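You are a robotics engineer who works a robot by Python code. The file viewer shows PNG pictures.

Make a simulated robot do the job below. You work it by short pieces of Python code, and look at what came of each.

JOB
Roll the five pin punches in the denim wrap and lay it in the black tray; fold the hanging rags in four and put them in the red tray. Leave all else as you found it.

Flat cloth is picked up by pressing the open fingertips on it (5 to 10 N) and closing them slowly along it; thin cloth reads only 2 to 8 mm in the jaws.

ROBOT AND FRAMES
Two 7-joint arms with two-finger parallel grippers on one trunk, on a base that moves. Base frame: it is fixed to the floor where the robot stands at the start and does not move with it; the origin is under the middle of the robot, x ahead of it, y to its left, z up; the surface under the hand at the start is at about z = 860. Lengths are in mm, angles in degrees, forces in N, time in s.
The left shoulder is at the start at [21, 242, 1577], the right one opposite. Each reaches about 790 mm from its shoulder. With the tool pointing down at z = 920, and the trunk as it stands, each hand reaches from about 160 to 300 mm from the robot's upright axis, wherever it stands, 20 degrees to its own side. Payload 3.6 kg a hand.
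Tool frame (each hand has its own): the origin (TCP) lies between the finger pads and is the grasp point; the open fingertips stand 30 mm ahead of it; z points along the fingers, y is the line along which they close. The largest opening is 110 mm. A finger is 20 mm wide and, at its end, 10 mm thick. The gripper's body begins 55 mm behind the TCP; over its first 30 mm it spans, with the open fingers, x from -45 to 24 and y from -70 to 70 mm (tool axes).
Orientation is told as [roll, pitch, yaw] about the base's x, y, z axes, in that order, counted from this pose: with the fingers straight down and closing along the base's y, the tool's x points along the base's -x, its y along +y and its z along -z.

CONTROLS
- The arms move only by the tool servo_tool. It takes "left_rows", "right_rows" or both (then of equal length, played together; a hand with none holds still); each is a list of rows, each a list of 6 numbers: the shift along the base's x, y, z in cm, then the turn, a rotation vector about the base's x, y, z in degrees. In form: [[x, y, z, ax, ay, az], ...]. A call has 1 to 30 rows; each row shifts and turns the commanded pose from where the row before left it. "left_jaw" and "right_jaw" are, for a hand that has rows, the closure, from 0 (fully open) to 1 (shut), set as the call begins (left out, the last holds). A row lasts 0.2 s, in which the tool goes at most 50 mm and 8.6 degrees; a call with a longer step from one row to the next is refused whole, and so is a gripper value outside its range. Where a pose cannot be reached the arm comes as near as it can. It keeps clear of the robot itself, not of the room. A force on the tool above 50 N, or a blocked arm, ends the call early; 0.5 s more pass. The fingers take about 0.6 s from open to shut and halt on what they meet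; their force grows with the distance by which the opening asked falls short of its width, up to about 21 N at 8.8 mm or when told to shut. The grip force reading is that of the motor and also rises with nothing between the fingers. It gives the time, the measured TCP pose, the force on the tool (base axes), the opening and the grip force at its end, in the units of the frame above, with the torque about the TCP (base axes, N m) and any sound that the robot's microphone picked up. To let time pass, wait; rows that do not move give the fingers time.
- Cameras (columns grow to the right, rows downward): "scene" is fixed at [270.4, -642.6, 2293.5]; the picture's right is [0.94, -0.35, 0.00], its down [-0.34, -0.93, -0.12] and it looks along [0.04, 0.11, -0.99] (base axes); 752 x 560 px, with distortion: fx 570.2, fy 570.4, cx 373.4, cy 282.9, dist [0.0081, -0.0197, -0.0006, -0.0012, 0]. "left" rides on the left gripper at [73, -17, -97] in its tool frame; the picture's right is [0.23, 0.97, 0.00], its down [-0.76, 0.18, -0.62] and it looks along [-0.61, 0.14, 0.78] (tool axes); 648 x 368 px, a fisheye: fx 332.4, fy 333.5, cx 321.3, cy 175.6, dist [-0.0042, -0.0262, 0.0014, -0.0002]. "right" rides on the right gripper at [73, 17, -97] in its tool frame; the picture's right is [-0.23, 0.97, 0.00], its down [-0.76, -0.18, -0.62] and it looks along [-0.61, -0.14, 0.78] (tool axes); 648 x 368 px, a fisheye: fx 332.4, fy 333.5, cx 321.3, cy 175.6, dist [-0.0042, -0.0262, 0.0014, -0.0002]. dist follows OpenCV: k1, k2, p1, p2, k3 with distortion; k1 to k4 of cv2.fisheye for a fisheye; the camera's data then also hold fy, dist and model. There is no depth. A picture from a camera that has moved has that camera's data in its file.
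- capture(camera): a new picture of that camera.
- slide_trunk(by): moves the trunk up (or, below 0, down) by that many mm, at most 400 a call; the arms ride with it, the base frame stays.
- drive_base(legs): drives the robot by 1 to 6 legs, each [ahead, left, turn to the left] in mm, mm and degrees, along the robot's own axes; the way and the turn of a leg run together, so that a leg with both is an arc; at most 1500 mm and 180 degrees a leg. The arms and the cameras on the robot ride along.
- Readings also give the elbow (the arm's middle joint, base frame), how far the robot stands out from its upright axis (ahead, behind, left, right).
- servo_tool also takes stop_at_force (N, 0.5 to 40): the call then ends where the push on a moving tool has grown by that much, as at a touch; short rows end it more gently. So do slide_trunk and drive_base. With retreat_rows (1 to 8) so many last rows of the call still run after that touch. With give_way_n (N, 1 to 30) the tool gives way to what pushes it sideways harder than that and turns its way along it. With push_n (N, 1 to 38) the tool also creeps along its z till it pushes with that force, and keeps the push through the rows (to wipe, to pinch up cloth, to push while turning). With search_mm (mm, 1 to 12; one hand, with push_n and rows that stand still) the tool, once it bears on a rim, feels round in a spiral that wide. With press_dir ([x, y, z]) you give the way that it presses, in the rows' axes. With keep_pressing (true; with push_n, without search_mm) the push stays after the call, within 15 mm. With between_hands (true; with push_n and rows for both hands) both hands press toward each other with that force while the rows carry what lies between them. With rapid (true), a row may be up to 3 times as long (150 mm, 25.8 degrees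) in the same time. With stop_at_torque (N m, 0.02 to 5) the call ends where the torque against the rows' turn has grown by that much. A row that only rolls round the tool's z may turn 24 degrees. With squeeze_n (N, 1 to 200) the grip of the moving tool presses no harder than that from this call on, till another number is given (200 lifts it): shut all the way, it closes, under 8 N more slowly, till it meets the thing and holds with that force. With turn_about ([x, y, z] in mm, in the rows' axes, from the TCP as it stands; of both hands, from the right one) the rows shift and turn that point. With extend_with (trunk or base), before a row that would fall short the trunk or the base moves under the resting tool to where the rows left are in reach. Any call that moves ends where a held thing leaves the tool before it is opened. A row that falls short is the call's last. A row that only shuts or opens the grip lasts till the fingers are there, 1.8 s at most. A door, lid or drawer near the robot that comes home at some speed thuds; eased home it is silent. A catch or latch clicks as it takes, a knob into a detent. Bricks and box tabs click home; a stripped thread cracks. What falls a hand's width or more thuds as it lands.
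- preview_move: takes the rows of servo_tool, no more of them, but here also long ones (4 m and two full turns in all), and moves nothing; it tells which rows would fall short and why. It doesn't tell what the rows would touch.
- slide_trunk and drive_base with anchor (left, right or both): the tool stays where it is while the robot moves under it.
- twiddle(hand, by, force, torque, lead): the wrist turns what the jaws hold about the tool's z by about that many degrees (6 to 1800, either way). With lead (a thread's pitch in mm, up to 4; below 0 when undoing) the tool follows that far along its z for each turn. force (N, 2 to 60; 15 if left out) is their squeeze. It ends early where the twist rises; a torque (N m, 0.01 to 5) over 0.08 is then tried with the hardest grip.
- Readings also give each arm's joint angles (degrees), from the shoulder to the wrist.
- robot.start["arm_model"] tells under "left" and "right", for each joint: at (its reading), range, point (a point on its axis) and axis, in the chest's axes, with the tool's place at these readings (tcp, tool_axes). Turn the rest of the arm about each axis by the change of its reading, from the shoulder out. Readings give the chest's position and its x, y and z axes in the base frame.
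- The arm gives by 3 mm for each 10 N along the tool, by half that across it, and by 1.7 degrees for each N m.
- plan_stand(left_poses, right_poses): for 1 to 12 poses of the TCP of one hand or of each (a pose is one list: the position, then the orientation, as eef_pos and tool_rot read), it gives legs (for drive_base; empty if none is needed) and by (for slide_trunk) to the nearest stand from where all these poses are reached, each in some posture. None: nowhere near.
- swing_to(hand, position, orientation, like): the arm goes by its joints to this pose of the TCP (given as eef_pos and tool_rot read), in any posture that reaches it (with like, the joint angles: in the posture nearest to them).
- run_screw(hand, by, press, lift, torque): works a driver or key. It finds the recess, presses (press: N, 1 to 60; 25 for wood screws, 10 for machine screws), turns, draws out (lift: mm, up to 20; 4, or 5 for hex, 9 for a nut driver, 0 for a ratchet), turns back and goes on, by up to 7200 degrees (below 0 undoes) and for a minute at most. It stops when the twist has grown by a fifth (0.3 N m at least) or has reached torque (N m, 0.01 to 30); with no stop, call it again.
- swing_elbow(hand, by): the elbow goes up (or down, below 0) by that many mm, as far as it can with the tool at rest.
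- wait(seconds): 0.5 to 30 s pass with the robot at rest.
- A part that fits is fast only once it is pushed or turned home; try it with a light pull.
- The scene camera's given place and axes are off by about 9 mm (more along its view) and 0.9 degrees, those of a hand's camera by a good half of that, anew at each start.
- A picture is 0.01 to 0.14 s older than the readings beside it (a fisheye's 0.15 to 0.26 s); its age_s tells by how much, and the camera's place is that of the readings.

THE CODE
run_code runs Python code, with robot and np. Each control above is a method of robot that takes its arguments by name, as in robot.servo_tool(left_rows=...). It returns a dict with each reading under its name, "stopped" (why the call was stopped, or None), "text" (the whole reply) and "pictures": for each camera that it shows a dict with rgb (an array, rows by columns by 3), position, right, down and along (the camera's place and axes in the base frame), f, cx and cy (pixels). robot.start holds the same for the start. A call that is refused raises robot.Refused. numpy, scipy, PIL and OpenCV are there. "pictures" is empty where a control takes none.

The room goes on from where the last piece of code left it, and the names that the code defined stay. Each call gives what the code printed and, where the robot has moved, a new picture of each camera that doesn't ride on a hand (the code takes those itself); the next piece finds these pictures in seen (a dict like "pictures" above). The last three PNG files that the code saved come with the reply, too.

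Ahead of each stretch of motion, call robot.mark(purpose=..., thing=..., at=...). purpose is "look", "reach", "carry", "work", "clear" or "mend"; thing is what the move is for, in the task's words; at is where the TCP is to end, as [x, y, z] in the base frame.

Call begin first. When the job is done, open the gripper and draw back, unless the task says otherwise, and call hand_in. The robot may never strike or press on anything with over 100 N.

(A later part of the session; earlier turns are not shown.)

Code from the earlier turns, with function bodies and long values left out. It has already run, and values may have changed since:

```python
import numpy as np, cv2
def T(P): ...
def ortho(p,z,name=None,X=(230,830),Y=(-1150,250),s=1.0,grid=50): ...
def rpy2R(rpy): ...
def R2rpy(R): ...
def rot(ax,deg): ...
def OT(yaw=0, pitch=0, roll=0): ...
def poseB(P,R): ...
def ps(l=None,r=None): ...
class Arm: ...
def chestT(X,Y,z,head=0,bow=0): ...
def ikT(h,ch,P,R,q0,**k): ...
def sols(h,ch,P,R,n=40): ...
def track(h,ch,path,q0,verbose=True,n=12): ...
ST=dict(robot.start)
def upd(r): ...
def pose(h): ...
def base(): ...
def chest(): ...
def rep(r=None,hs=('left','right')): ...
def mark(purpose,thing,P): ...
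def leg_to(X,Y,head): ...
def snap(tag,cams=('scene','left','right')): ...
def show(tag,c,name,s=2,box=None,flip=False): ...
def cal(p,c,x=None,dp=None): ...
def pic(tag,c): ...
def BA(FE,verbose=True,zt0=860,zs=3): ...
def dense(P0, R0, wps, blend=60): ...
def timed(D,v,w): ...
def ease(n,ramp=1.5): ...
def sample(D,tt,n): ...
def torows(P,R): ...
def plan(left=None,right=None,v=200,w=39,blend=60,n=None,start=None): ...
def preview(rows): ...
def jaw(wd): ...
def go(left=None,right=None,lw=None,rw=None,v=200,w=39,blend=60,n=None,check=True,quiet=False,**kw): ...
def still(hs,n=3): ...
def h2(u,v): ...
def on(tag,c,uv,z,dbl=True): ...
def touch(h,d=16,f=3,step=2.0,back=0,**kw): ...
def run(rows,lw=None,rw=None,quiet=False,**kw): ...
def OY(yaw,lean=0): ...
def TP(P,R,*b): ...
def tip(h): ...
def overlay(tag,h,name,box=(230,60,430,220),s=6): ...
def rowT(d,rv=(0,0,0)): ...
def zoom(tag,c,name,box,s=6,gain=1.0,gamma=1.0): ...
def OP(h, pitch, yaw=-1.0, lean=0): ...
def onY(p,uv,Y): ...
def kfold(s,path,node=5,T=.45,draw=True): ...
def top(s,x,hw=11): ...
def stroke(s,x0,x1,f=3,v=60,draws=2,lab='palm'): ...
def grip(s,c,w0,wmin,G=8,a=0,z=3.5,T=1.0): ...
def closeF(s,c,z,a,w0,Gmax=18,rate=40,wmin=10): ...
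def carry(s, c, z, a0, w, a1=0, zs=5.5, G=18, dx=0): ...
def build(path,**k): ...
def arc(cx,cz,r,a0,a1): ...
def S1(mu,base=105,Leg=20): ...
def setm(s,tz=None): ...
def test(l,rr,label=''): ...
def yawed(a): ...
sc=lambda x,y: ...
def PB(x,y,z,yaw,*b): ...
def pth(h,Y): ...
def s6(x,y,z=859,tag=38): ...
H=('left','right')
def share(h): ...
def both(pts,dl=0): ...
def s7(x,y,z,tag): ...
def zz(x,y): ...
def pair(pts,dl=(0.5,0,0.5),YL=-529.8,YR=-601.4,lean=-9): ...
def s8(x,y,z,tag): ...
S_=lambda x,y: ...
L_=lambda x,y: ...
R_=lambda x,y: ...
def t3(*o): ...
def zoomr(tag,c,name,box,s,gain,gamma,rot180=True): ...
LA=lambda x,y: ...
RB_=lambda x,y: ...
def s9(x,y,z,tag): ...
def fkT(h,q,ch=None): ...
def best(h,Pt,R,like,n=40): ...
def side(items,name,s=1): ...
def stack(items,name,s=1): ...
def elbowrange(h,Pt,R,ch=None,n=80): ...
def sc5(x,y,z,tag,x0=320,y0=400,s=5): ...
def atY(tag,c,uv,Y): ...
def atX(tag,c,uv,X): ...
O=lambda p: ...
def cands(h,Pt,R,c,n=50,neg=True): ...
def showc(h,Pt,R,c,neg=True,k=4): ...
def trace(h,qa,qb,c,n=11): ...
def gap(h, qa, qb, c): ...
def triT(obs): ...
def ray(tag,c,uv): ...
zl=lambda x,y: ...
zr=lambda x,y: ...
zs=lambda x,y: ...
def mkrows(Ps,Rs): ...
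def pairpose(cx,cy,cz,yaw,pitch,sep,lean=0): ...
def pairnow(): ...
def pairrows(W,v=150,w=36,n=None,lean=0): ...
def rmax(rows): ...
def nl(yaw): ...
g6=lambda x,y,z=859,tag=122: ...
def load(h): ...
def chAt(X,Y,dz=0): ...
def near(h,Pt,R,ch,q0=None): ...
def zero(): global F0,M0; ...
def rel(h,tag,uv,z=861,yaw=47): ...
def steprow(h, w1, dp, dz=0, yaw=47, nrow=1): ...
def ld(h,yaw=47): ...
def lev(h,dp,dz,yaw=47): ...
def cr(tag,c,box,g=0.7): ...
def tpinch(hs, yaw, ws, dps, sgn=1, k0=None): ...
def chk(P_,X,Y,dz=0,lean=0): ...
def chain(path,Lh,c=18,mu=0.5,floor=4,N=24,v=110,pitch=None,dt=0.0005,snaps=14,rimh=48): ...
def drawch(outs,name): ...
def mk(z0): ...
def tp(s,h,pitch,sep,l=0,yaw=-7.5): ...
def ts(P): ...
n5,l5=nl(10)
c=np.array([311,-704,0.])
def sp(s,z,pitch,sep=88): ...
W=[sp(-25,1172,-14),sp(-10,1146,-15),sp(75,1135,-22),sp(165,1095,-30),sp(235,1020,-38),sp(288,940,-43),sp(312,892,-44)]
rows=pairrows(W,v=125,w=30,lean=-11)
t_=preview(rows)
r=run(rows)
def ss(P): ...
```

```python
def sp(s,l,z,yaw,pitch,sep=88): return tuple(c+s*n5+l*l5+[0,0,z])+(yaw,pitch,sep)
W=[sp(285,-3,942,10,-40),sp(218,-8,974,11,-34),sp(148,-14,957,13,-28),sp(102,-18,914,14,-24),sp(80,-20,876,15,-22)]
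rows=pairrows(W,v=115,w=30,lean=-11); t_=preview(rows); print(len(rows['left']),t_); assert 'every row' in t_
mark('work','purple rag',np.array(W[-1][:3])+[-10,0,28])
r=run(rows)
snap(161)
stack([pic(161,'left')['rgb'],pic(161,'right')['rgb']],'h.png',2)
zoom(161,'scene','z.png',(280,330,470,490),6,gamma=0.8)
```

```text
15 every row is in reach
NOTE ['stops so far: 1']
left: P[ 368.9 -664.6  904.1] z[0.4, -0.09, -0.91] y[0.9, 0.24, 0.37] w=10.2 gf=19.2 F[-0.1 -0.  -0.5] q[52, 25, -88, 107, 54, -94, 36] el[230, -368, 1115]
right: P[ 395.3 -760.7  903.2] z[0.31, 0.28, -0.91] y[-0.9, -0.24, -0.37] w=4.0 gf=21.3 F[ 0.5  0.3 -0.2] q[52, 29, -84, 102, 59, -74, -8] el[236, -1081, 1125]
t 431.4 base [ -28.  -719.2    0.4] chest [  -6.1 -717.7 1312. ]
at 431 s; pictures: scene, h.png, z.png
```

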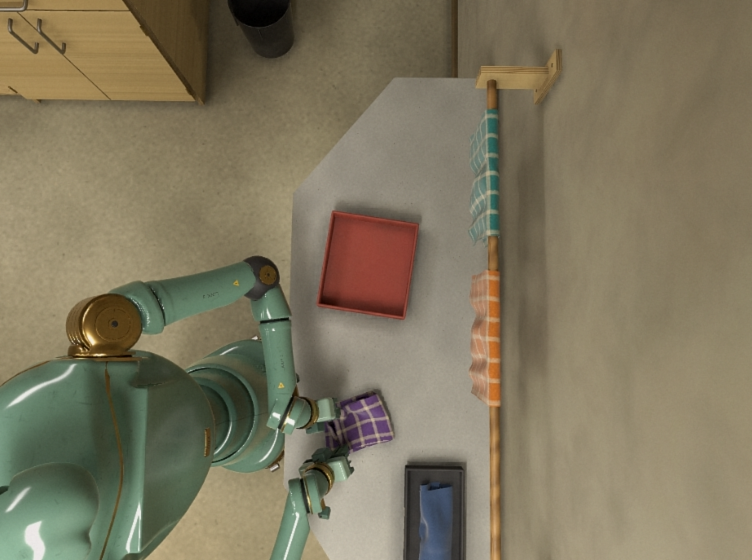

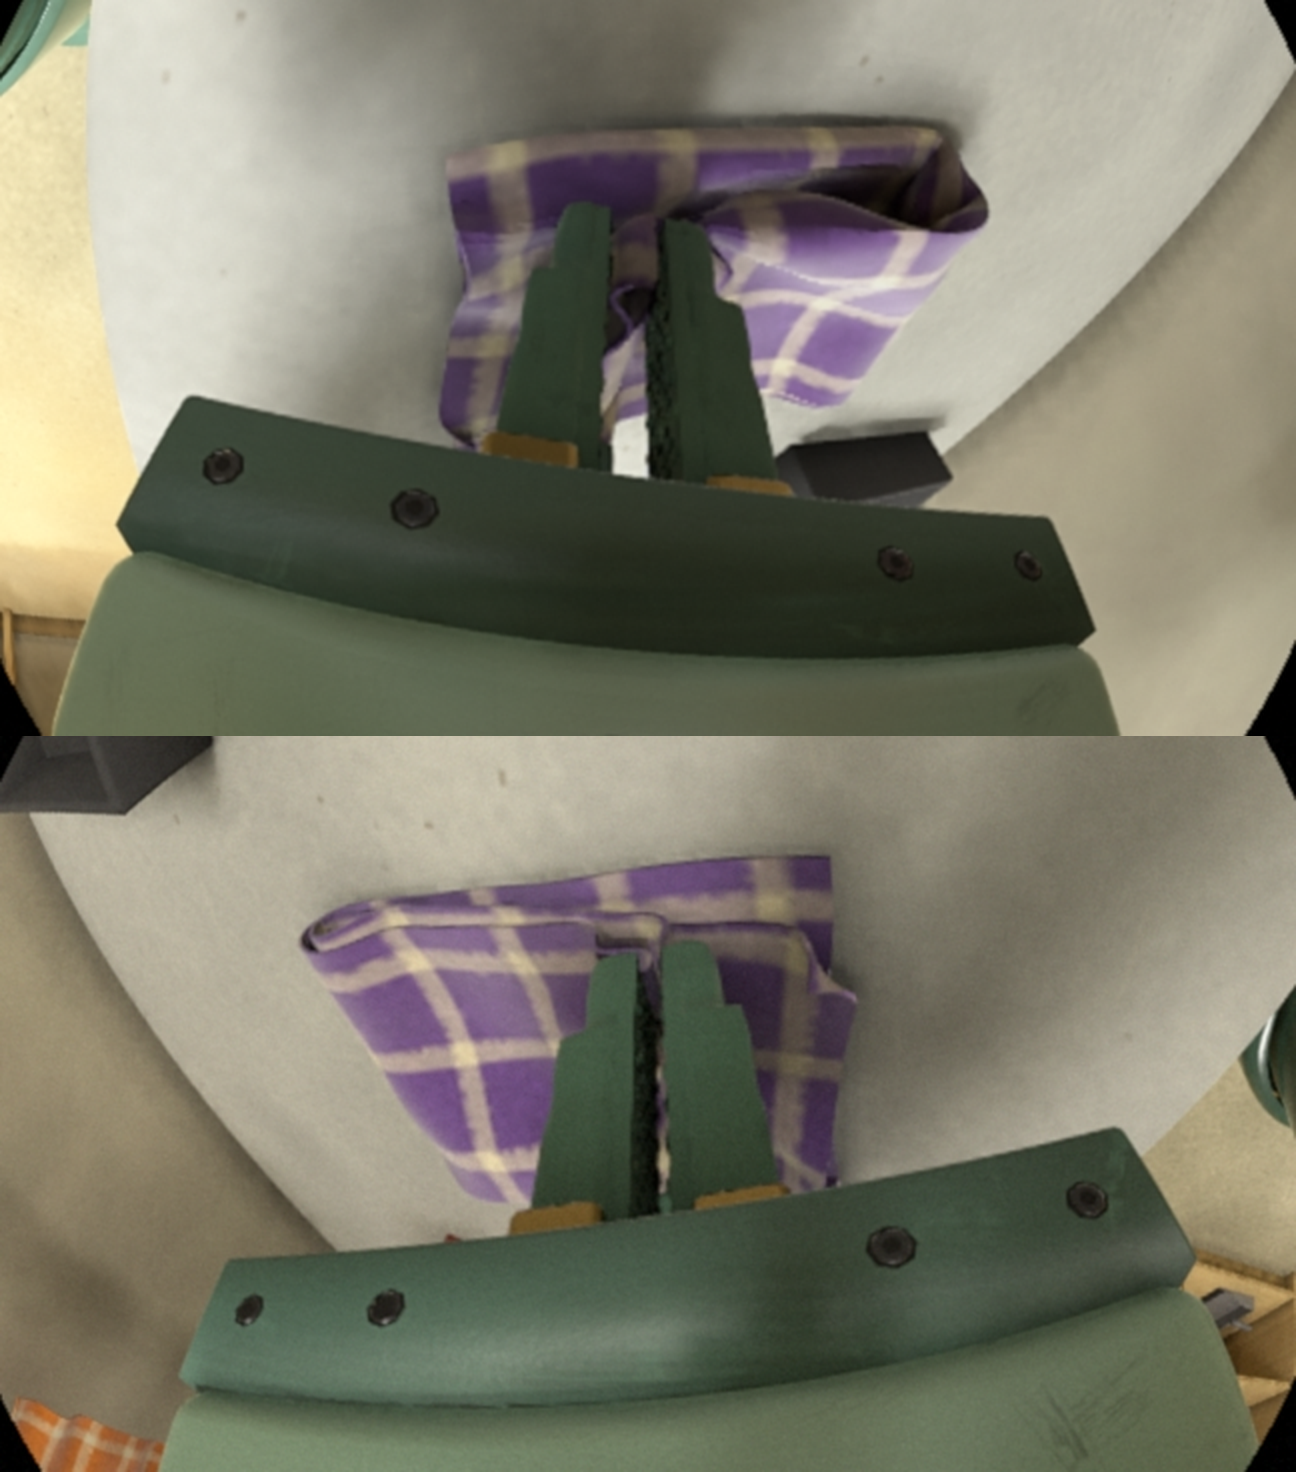

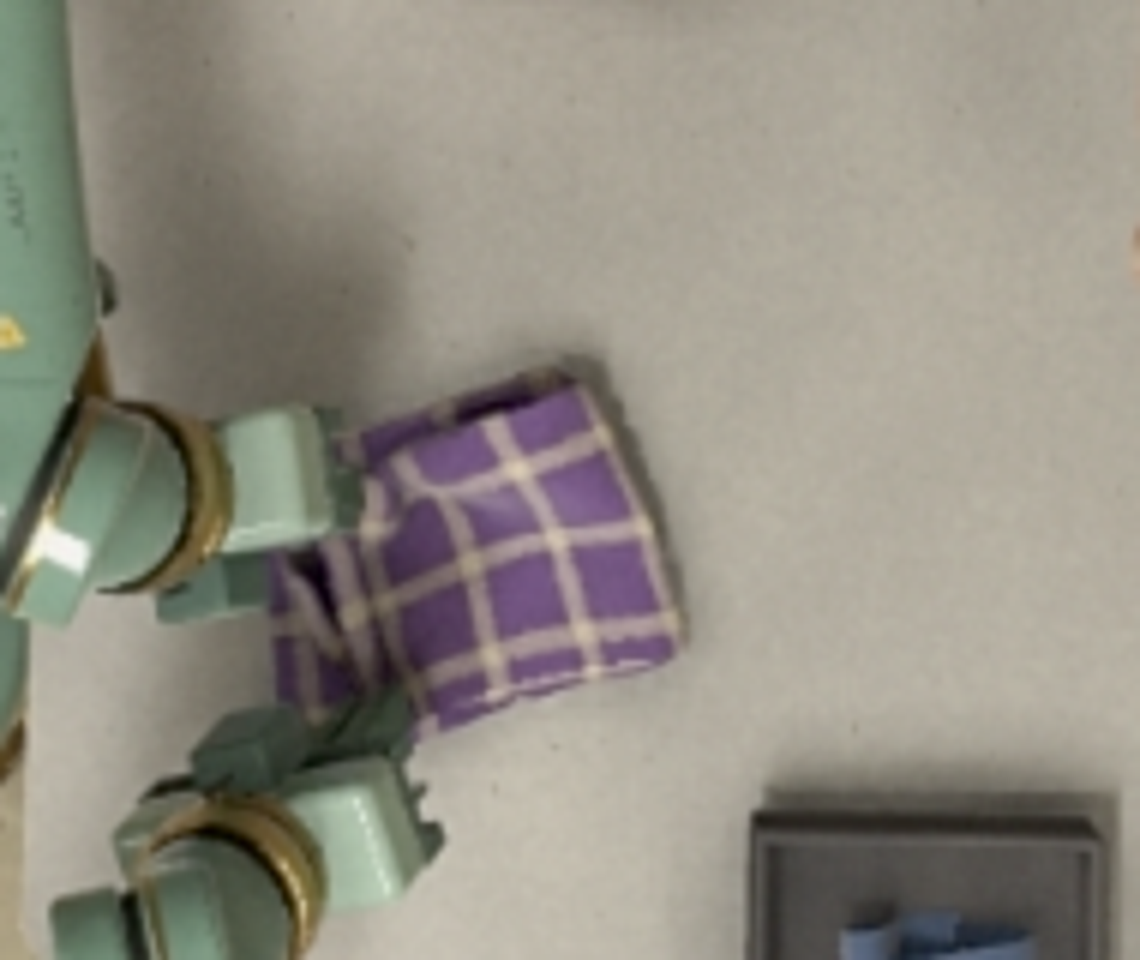

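```python
rel('left',161,[(447,157),(463,270),(441,410)],863,15)
rel('right',161,[(828,856-736),(830,970-736),(838,1180-736),(795,925-736)],861,15)
n6,l6=nl(15)
mark('clear','purple rag',np.array(sp(58,-21,918,15,0)[:3]))
r=run({h:[rowT(-8*n6+[0,0,2])] for h in H},quiet=True)
W=[sp(66,-21,888,15,-17,90),sp(58,-22,893,15,-5,96)]
rows=pairrows(W,v=60,w=25,lean=-3); t_=preview(rows); print(len(rows['left']),t_); assert 'every row' in t_
r=run(rows,lw=44,rw=44)
snap(162)
stack([pic(162,'left')['rgb'],pic(162,'right')['rgb']],'h.png',2)
zoom(162,'scene','z.png',(280,330,470,490),6,gamma=0.8)
```

```text
left (447, 157) [ 340. -665.  863.] n -39.0 l 12.7
left (463, 270) [ 353.4 -696.6  863. ] n -34.2 l -21.3
left (441, 410) [ 362.7 -755.8  863. ] n -40.6 l -80.8
right (828, 120) [ 376.9 -788.3  861. ] n -35.9 l -27.8
right (830, 234) [ 370.  -759.3  861. ] n -35.1 l 2.0
right (838, 444) [ 345.  -674.4  861. ] n -37.2 l 90.6
right (795, 189) [ 380.1 -769.1  861. ] n -27.9 l -10.0
NOTE ['stops so far: 1']
5 every row is in reach
NOTE ['stops so far: 1']
left: P[ 356.4 -668.3  923.3] z[0.1, -0.03, -0.99] y[0.96, 0.26, 0.09] w=44.2 gf=0.1 F[-0.3  0.1 -0.1] q[56, 21, -83, 101, 83, -105, 36] el[251, -387, 1132]
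right: P[ 382.6 -763.2  922.6] z[0.07, 0.07, -0.99] y[-0.96, -0.26, -0.09] w=43.9 gf=0.0 F[ 0.3  0.3 -0.1] q[60, 22, -86, 96, 85, -97, 0] el[271, -1047, 1150]
t 433.7 base [ -28.  -719.2    0.4] chest [  -6.2 -717.7 1312. ]
at 434 s; pictures: scene, h.png, z.png
```

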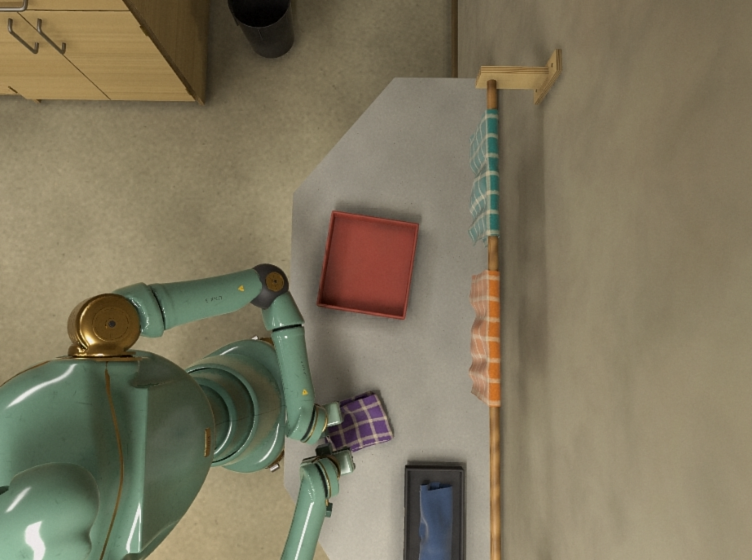

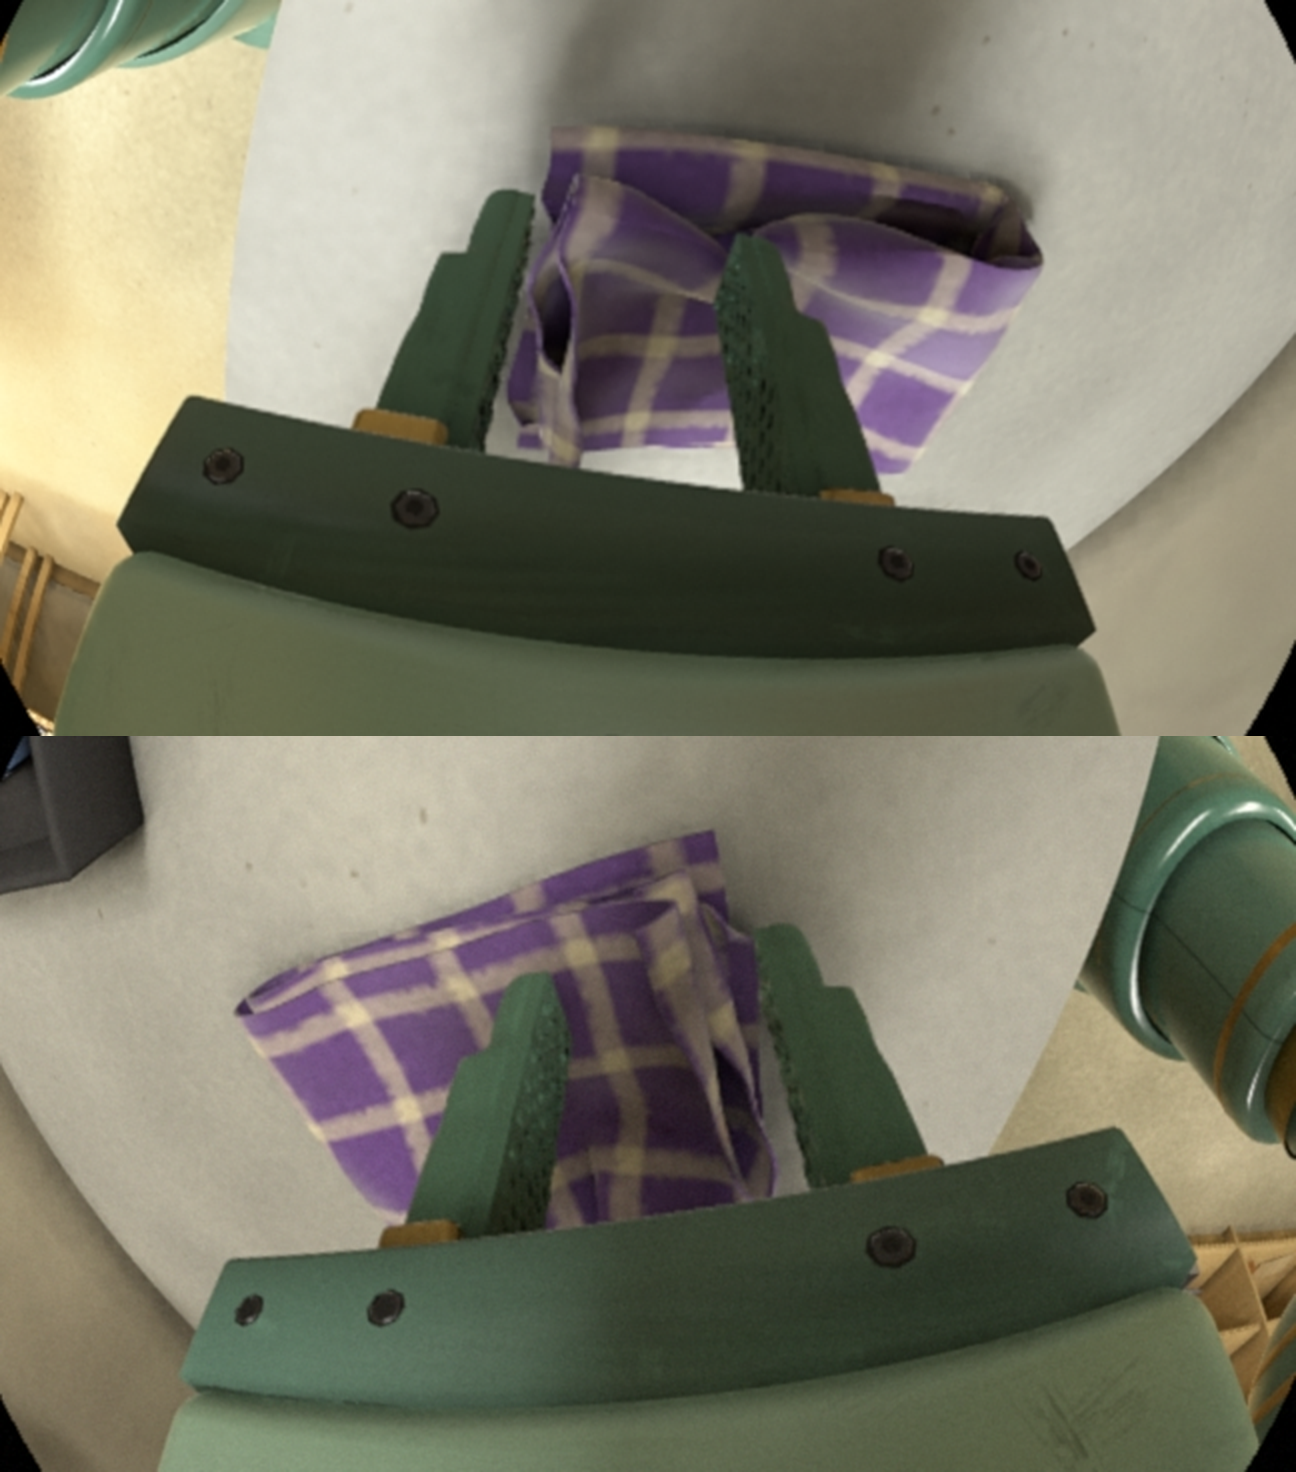

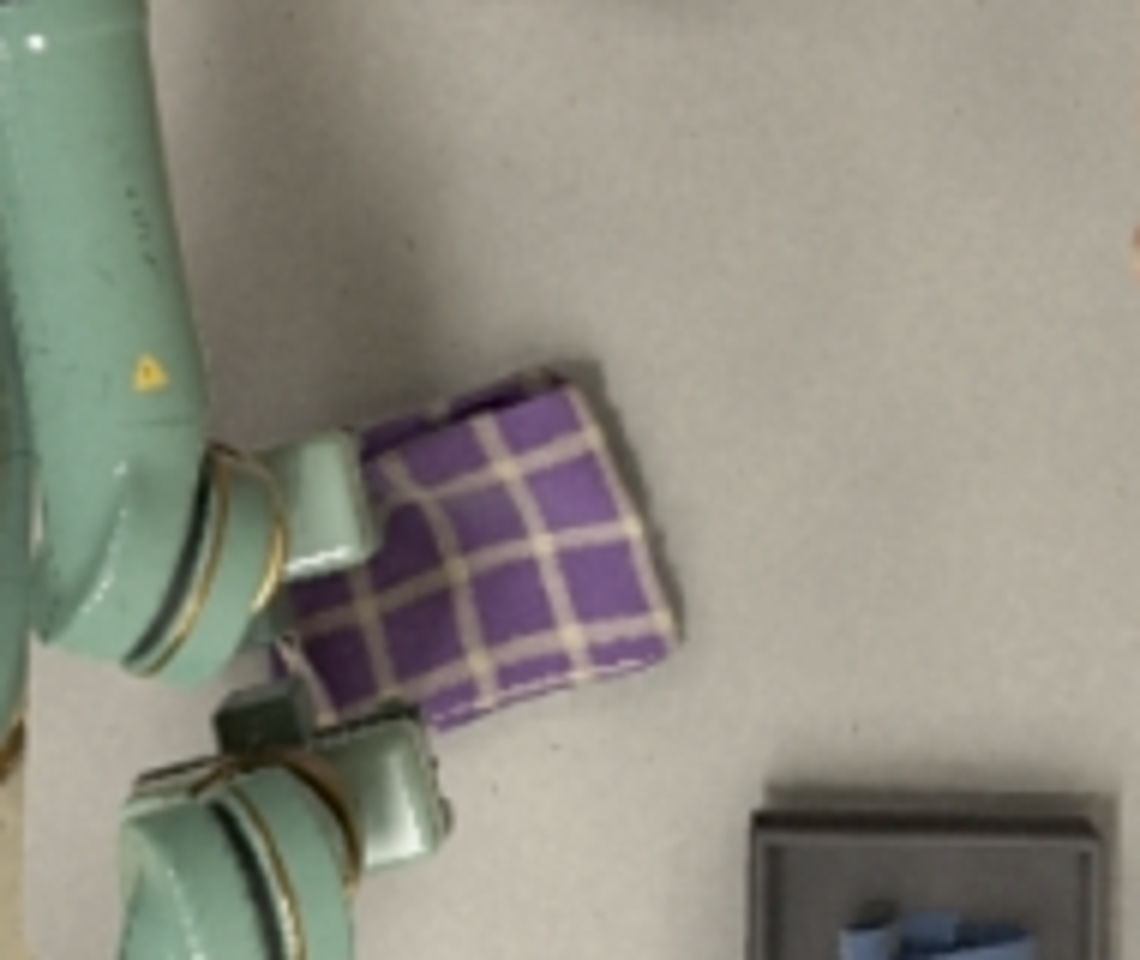

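```python
rel('left',162,[(553,128),(541,195),(527,290),(507,400),(750,142)],862,15)
rel('left',162,[(720,243),(790,217)],870,15)
rel('left',162,[(578,175)],880,15)
rel('right',162,[(714,830-736),(730,920-736),(755,1000-736),(775,1180-736)],861,15)
rel('right',162,[(690,870-736),(570,903-736),(675,903-736)],866,15)
```

```text
left (553, 128) [ 338.5 -665.6  862. ] n -19.2 l 8.8
left (541, 195) [ 343.5 -685.   862. ] n -19.4 l -11.3
left (527, 290) [ 352.  -716.6  862. ] n -19.3 l -43.9
left (507, 400) [ 362.7 -764.   862. ] n -21.2 l -92.5
left (750, 142) [ 386.3 -646.9  862. ] n 31.9 l 14.5
left (720, 243) [ 391.9 -674.1  870. ] n 30.2 l -13.2
left (790, 217) [ 404.9 -658.2  870. ] n 46.9 l -1.3
left (578, 175) [ 346.1 -666.8  880. ] n -12.1 l 5.6
right (714, 94) [ 375.3 -789.1  861. ] n -16.4 l -24.6
right (730, 184) [ 369.  -764.8  861. ] n -16.2 l 0.5
right (755, 264) [ 359.3 -740.6  861. ] n -19.4 l 26.5
right (775, 444) [ 340.5 -665.   861. ] n -17.9 l 104.3
right (690, 134) [ 380.4 -780.1  866. ] n -9.2 l -17.2
right (570, 167) [ 409.6 -769.   866. ] n 21.9 l -14.1
right (675, 167) [ 383.4 -770.9  866. ] n -3.9 l -9.0
at 434 s; pictures: none, as the robot has not moved
```

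```python
tL=tip('left')-1*n6-7*l6; tR=tip('right')+2*n6-4*l6; tL[2]=tR[2]=867
RL=OP('left',-4,15,-3.5); RR=OP('right',-4,15,-3.5)
mark('reach','purple rag',(tL+tR)/2+[0,0,25])
zero()
r=go(left=[TP(tL+[0,0,16],RL),TP(tL,RL)],right=[TP(tR+[0,0,16],RR),TP(tR,RR)],v=70,blend=8,quiet=True)
for h in H: ld(h,195)
r=run({h:[rowT([0,0,0])]*4 for h in H},push_n=6,quiet=True)
for h in H: ld(h,195)
snap(163,H)
stack([pic(163,'left')['rgb'],pic(163,'right')['rgb']],'h.png',2)
```

```text
NOTE ['stops so far: 1']
left t 435.1 w 44.2 gf 0.0 Fn,l,z 0.0 -0.3 1.1 centre n -16.8 l 4.3 z 866.9 pitch 4.0
right t 435.1 w 43.9 gf 0.0 Fn,l,z 0.2 0.1 0.1 centre n -352.6 l -65.5 z 866.9 pitch 3.9
NOTE ['stops so far: 1']
left t 436.4 w 44.2 gf 0.1 Fn,l,z 0.0 -0.4 1.1 centre n -26.1 l 6.1 z 863.2 pitch 4.1
right t 436.4 w 43.9 gf 0.2 Fn,l,z 1.1 1.0 6.1 centre n 7.1 l -8.7 z 860.9 pitch 3.9
at 436 s; pictures: scene, h.png
```

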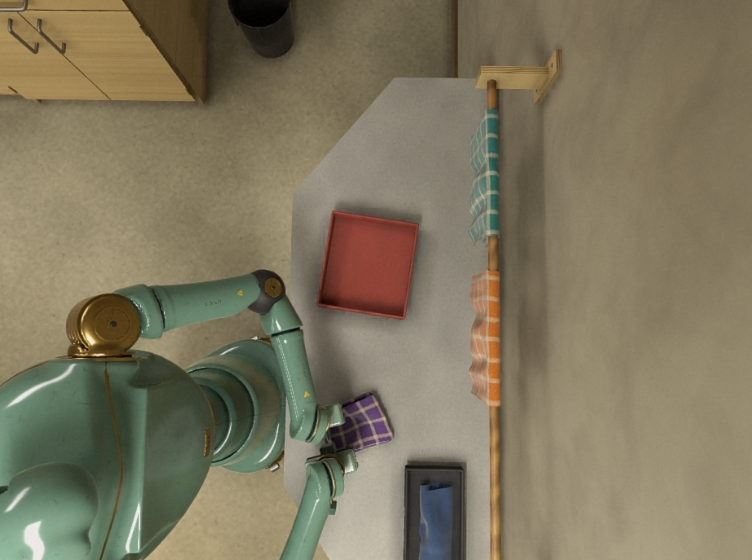

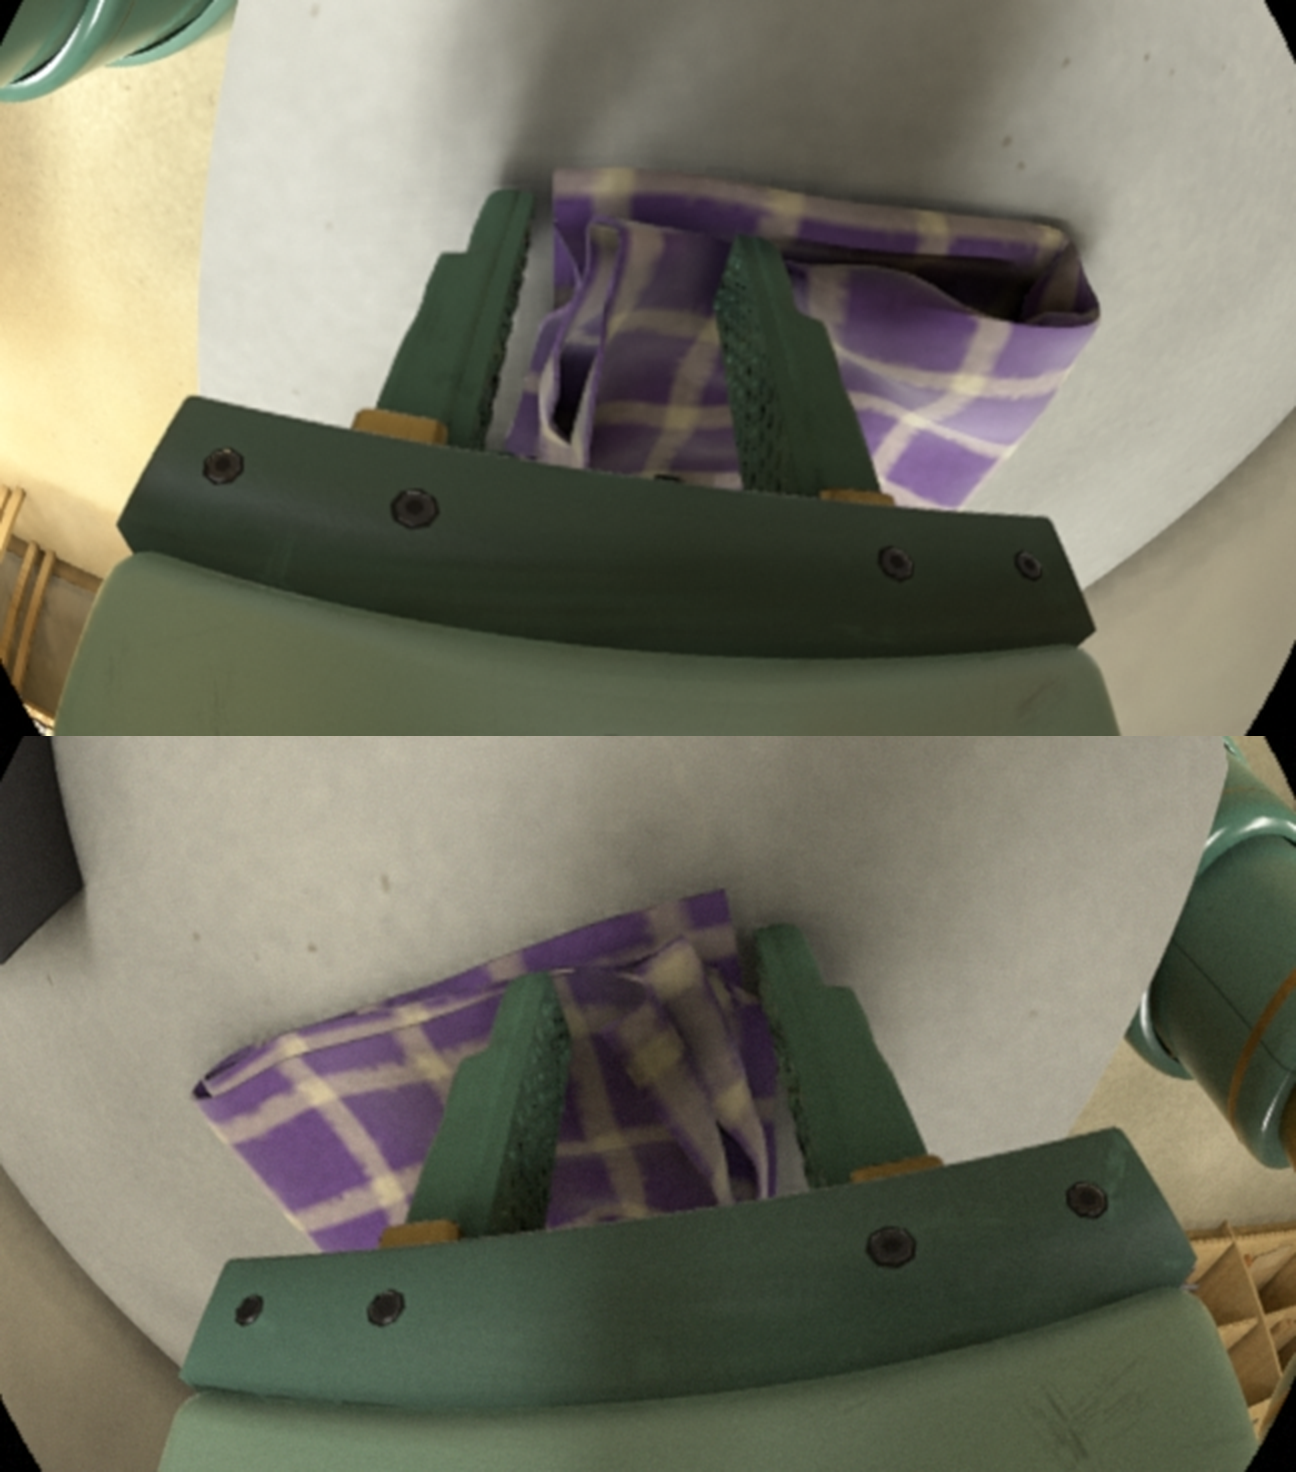

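```python
r=run({'left':[rowT([0,0,-2.2]),rowT([0,0,-1.8])]},quiet=True); c_,f_=ld('left',195)
if f_<4.5 or c_<-12:
    r=run({'left':steprow('left',ST['left_gripper_width'],1.0 if c_<-12 else 0,float(np.clip((f_-6.5)*0.3,-1.5,0.5)),195)},quiet=True); ld('left',195)
mark('work','purple rag',(pose('left')[0]+pose('right')[0])/2+17*n6)
tpinch(list(H),15,(33,23,14,0),(0.8,1.3,2.0,0),-1,164)
stack([np.hstack([np.array(cr(t,'left',(215,70,425,215),1)) for t in (164,165,167)]),np.hstack([np.array(cr(t,'right',(225,60,435,205))) for t in (164,165,167)])],'z.png',3)
```

```text
NOTE ['stops so far: 1']
left t 437.1 w 43.9 gf 0.1 Fn,l,z -1.1 -0.4 6.3 centre n 13.5 l -13.6 z 861.0 pitch 4.2
left t 437.1 w 43.9 gf 0.1 Fn,l,z -1.1 -0.4 6.3 centre n 13.5 l -13.6 z 861.0 pitch 4.2
right t 437.1 w 43.9 gf 0.1 Fn,l,z 0.7 1.1 5.4 centre n 6.2 l -8.9 z 860.9 pitch 3.9
NOTE ['stops so far: 1']
left t 437.9 w 33.7 gf 2.1 Fn,l,z 4.3 -0.0 5.8 centre n 6.8 l -9.3 z 860.6 pitch 4.3
right t 437.9 w 32.3 gf 0.6 Fn,l,z 1.4 0.2 5.2 centre n 5.0 l -7.9 z 861.2 pitch 4.6
NOTE ['stops so far: 1']
left t 438.7 w 21.8 gf 1.2 Fn,l,z 0.6 -0.3 4.3 centre n 21.2 l -13.7 z 860.7 pitch 5.9
right t 438.7 w 23.1 gf 1.3 Fn,l,z 4.1 0.2 9.2 centre n 7.5 l -1.2 z 861.0 pitch 5.8
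NOTE ['stops so far: 1']
left t 439.5 w 15.2 gf 2.9 Fn,l,z 1.2 0.1 6.7 centre n 4.3 l -2.0 z 860.8 pitch 7.0
right t 439.5 w 13.9 gf 1.2 Fn,l,z 1.6 -0.1 6.2 centre n -2.4 l -10.1 z 861.3 pitch 7.8
NOTE ['stops so far: 1']
left t 440.3 w 5.9 gf 3.4 Fn,l,z 0.9 0.6 5.9 centre n 8.4 l 2.8 z 860.9 pitch 7.2
right t 440.3 w 6.3 gf 5.1 Fn,l,z 1.5 -1.0 5.8 centre n -2.9 l -1.3 z 861.5 pitch 7.7
at 440 s; pictures: scene, z.png
```

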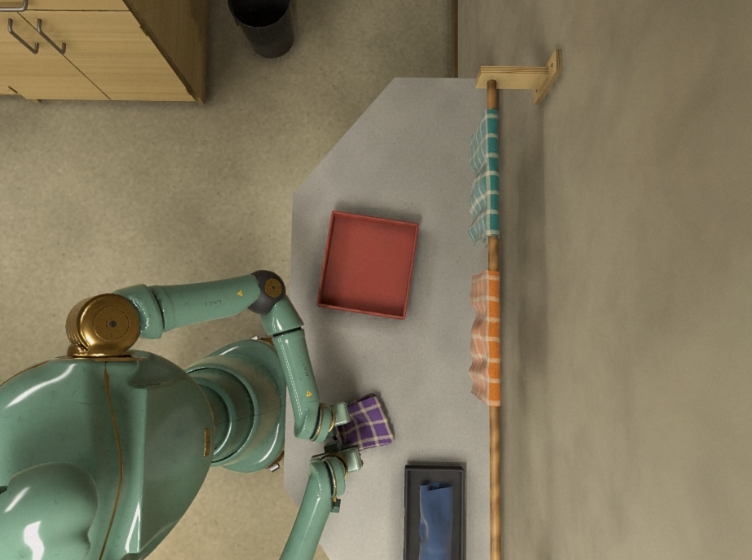

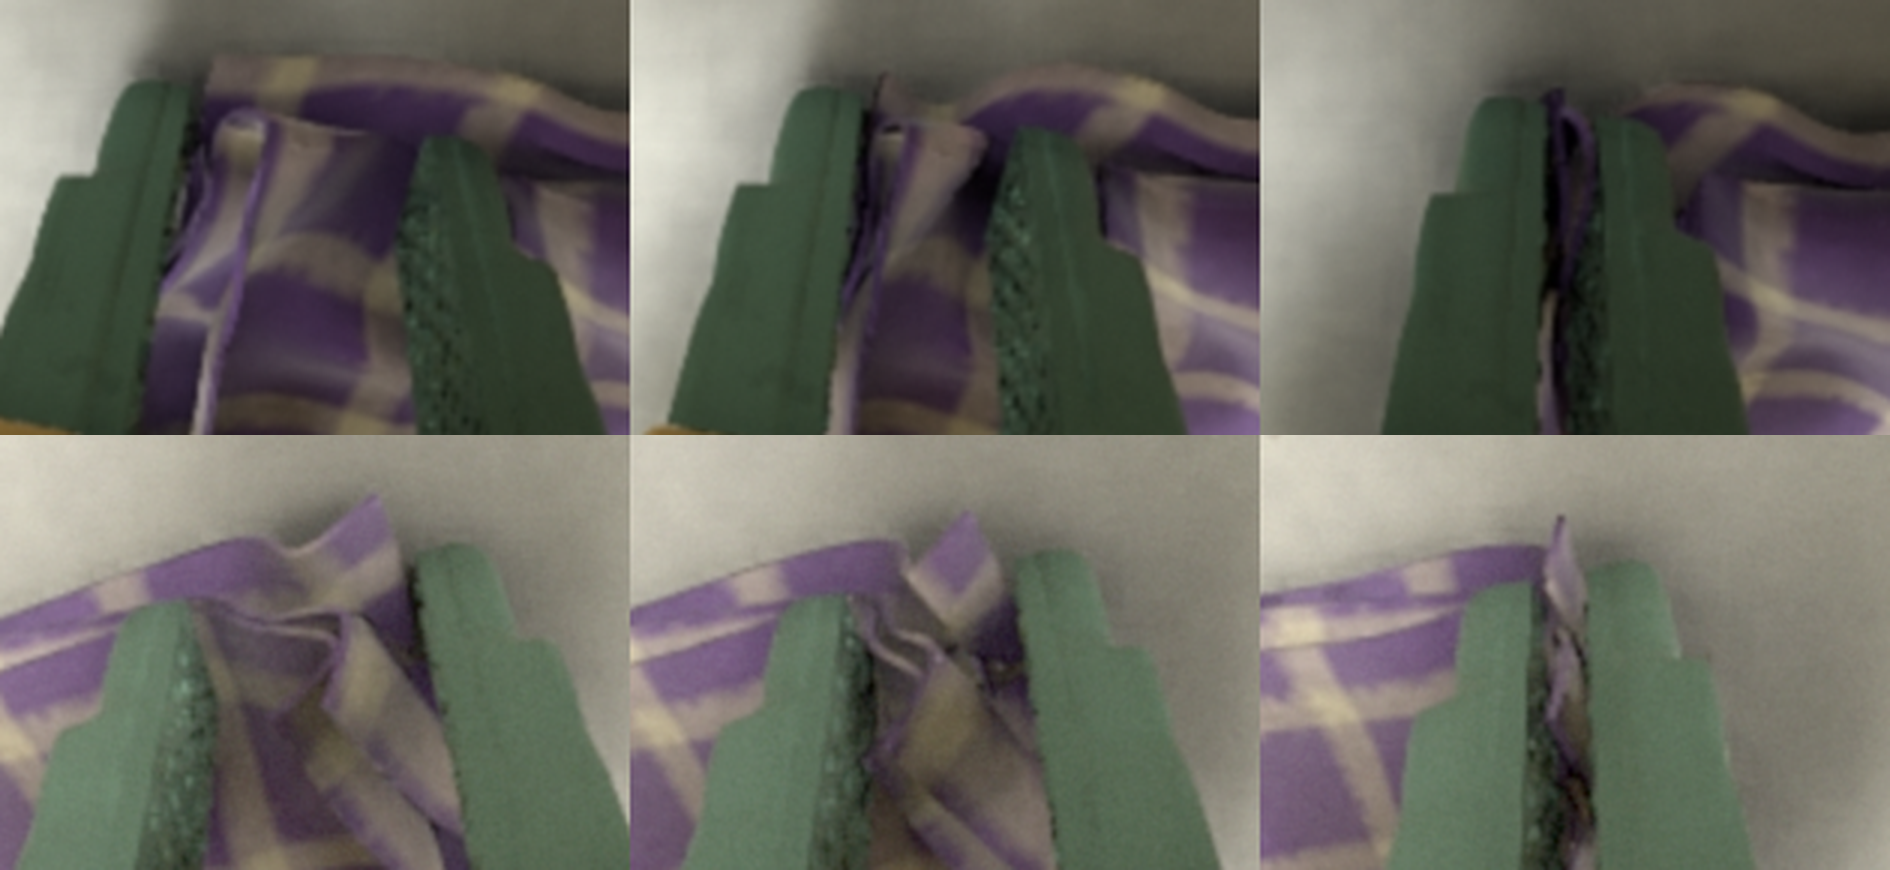

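```python
mark('carry','purple rag',(pose('left')[0]+pose('right')[0])/2+[5,0,40])
r=run({h:[rowT([0,0,0]),rowT([0,0,8]),rowT(2*n6+[0,0,17]),rowT(4*n6+[0,0,17])] for h in H},lw=0,rw=0)
snap(168)
stack([pic(168,'left')['rgb'],pic(168,'right')['rgb']],'h.png',2)
```

```text
NOTE ['stops so far: 1']
left: P[ 381.5 -668.8  930.9] z[0.14, -0.03, -0.99] y[0.96, 0.26, 0.13] w=3.6 gf=20.7 F[ 0.1 -0.1 -0.1] q[58, 20, -82, 98, 82, -104, 33] el[257, -392, 1138]
right: P[ 409.8 -761.   931.3] z[0.11, 0.09, -0.99] y[-0.96, -0.26, -0.13] w=5.6 gf=3.3 F[ 0.1  0.7 -0.3] q[61, 21, -84, 93, 84, -94, -5] el[275, -1043, 1154]
t 441.7 base [ -28.  -719.2    0.4] chest [  -6.2 -717.8 1311.7]
at 442 s; pictures: scene, h.png
```

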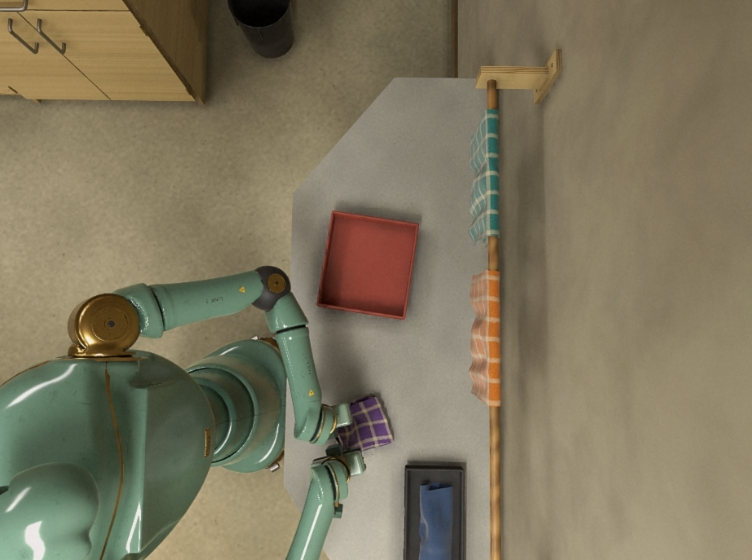

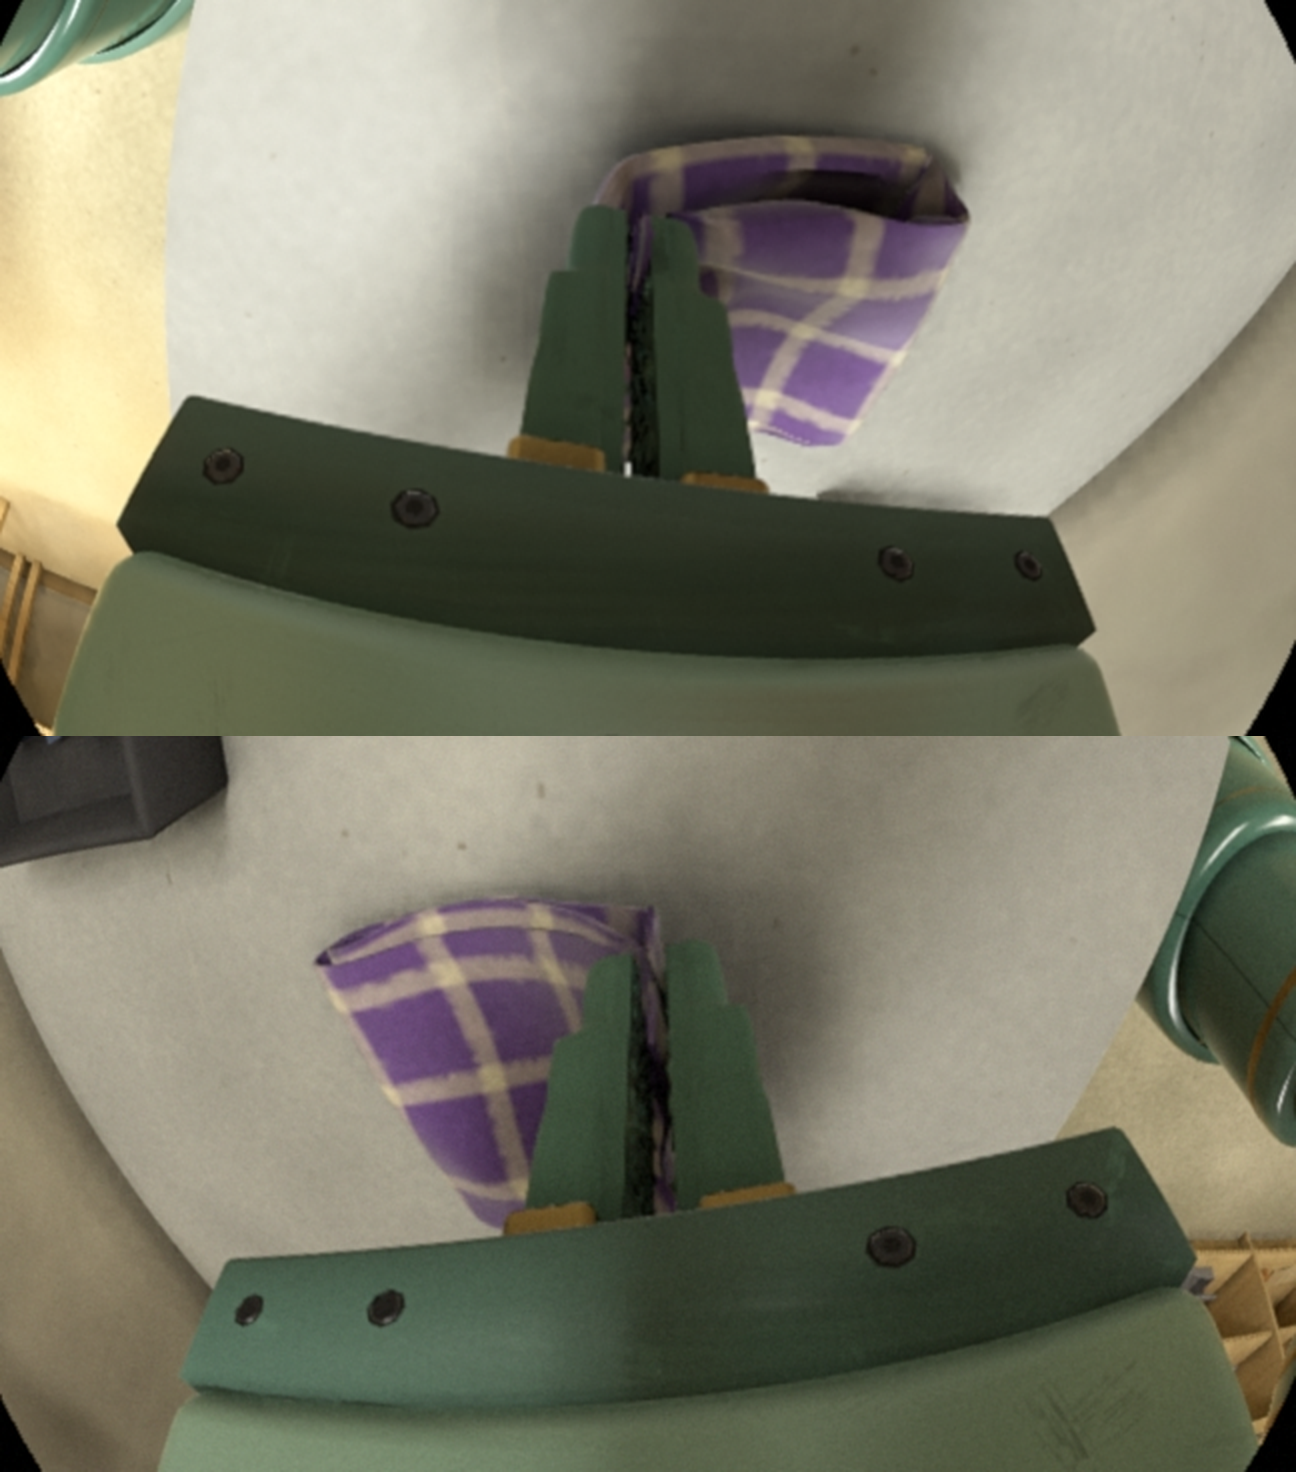

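```python
p=pairnow(); print(p)
W=[(p[0]+22,p[1]+6,955,11,-9,p[5]),(p[0]+55,p[1]+10,1015,2,-11,p[5]),(475,-722,1058,-7.5,-12,p[5])]
rows=pairrows(W,v=150,w=30,lean=-5); t_=preview(rows); print(len(rows['left']),t_); assert 'every row' in t_
mark('carry','purple rag',(470,-722,1087))
r=run(rows,lw=0,rw=0)
snap(169)
stack([pic(169,'left')['rgb'],pic(169,'right')['rgb']],'h.png',2)
```

```text
[ 399.4 -713.9  901.4   17.3   -7.4   92.7]
8 every row is in reach
NOTE ['stops so far: 1']
left: P[ 475.8 -672.3 1087. ] z[0.19, -0.12, -0.98] y[0.97, -0.12, 0.2] w=3.6 gf=21.3 F[-0.2  0.  -0.3] q[75, 18, -72, 90, 101, -111, 4] el[302, -401, 1224]
right: P[ 461.8 -769.  1087.3] z[0.22, 0.06, -0.97] y[-0.97, 0.13, -0.21] w=5.6 gf=3.4 F[ 0.4  0.7 -0.2] q[80, 22, -80, 97, 102, -108, 24] el[310, -1048, 1248]
t 443.7 base [ -28.  -719.2    0.4] chest [  -6.2 -717.5 1311.7]
at 444 s; pictures: scene, h.png
```

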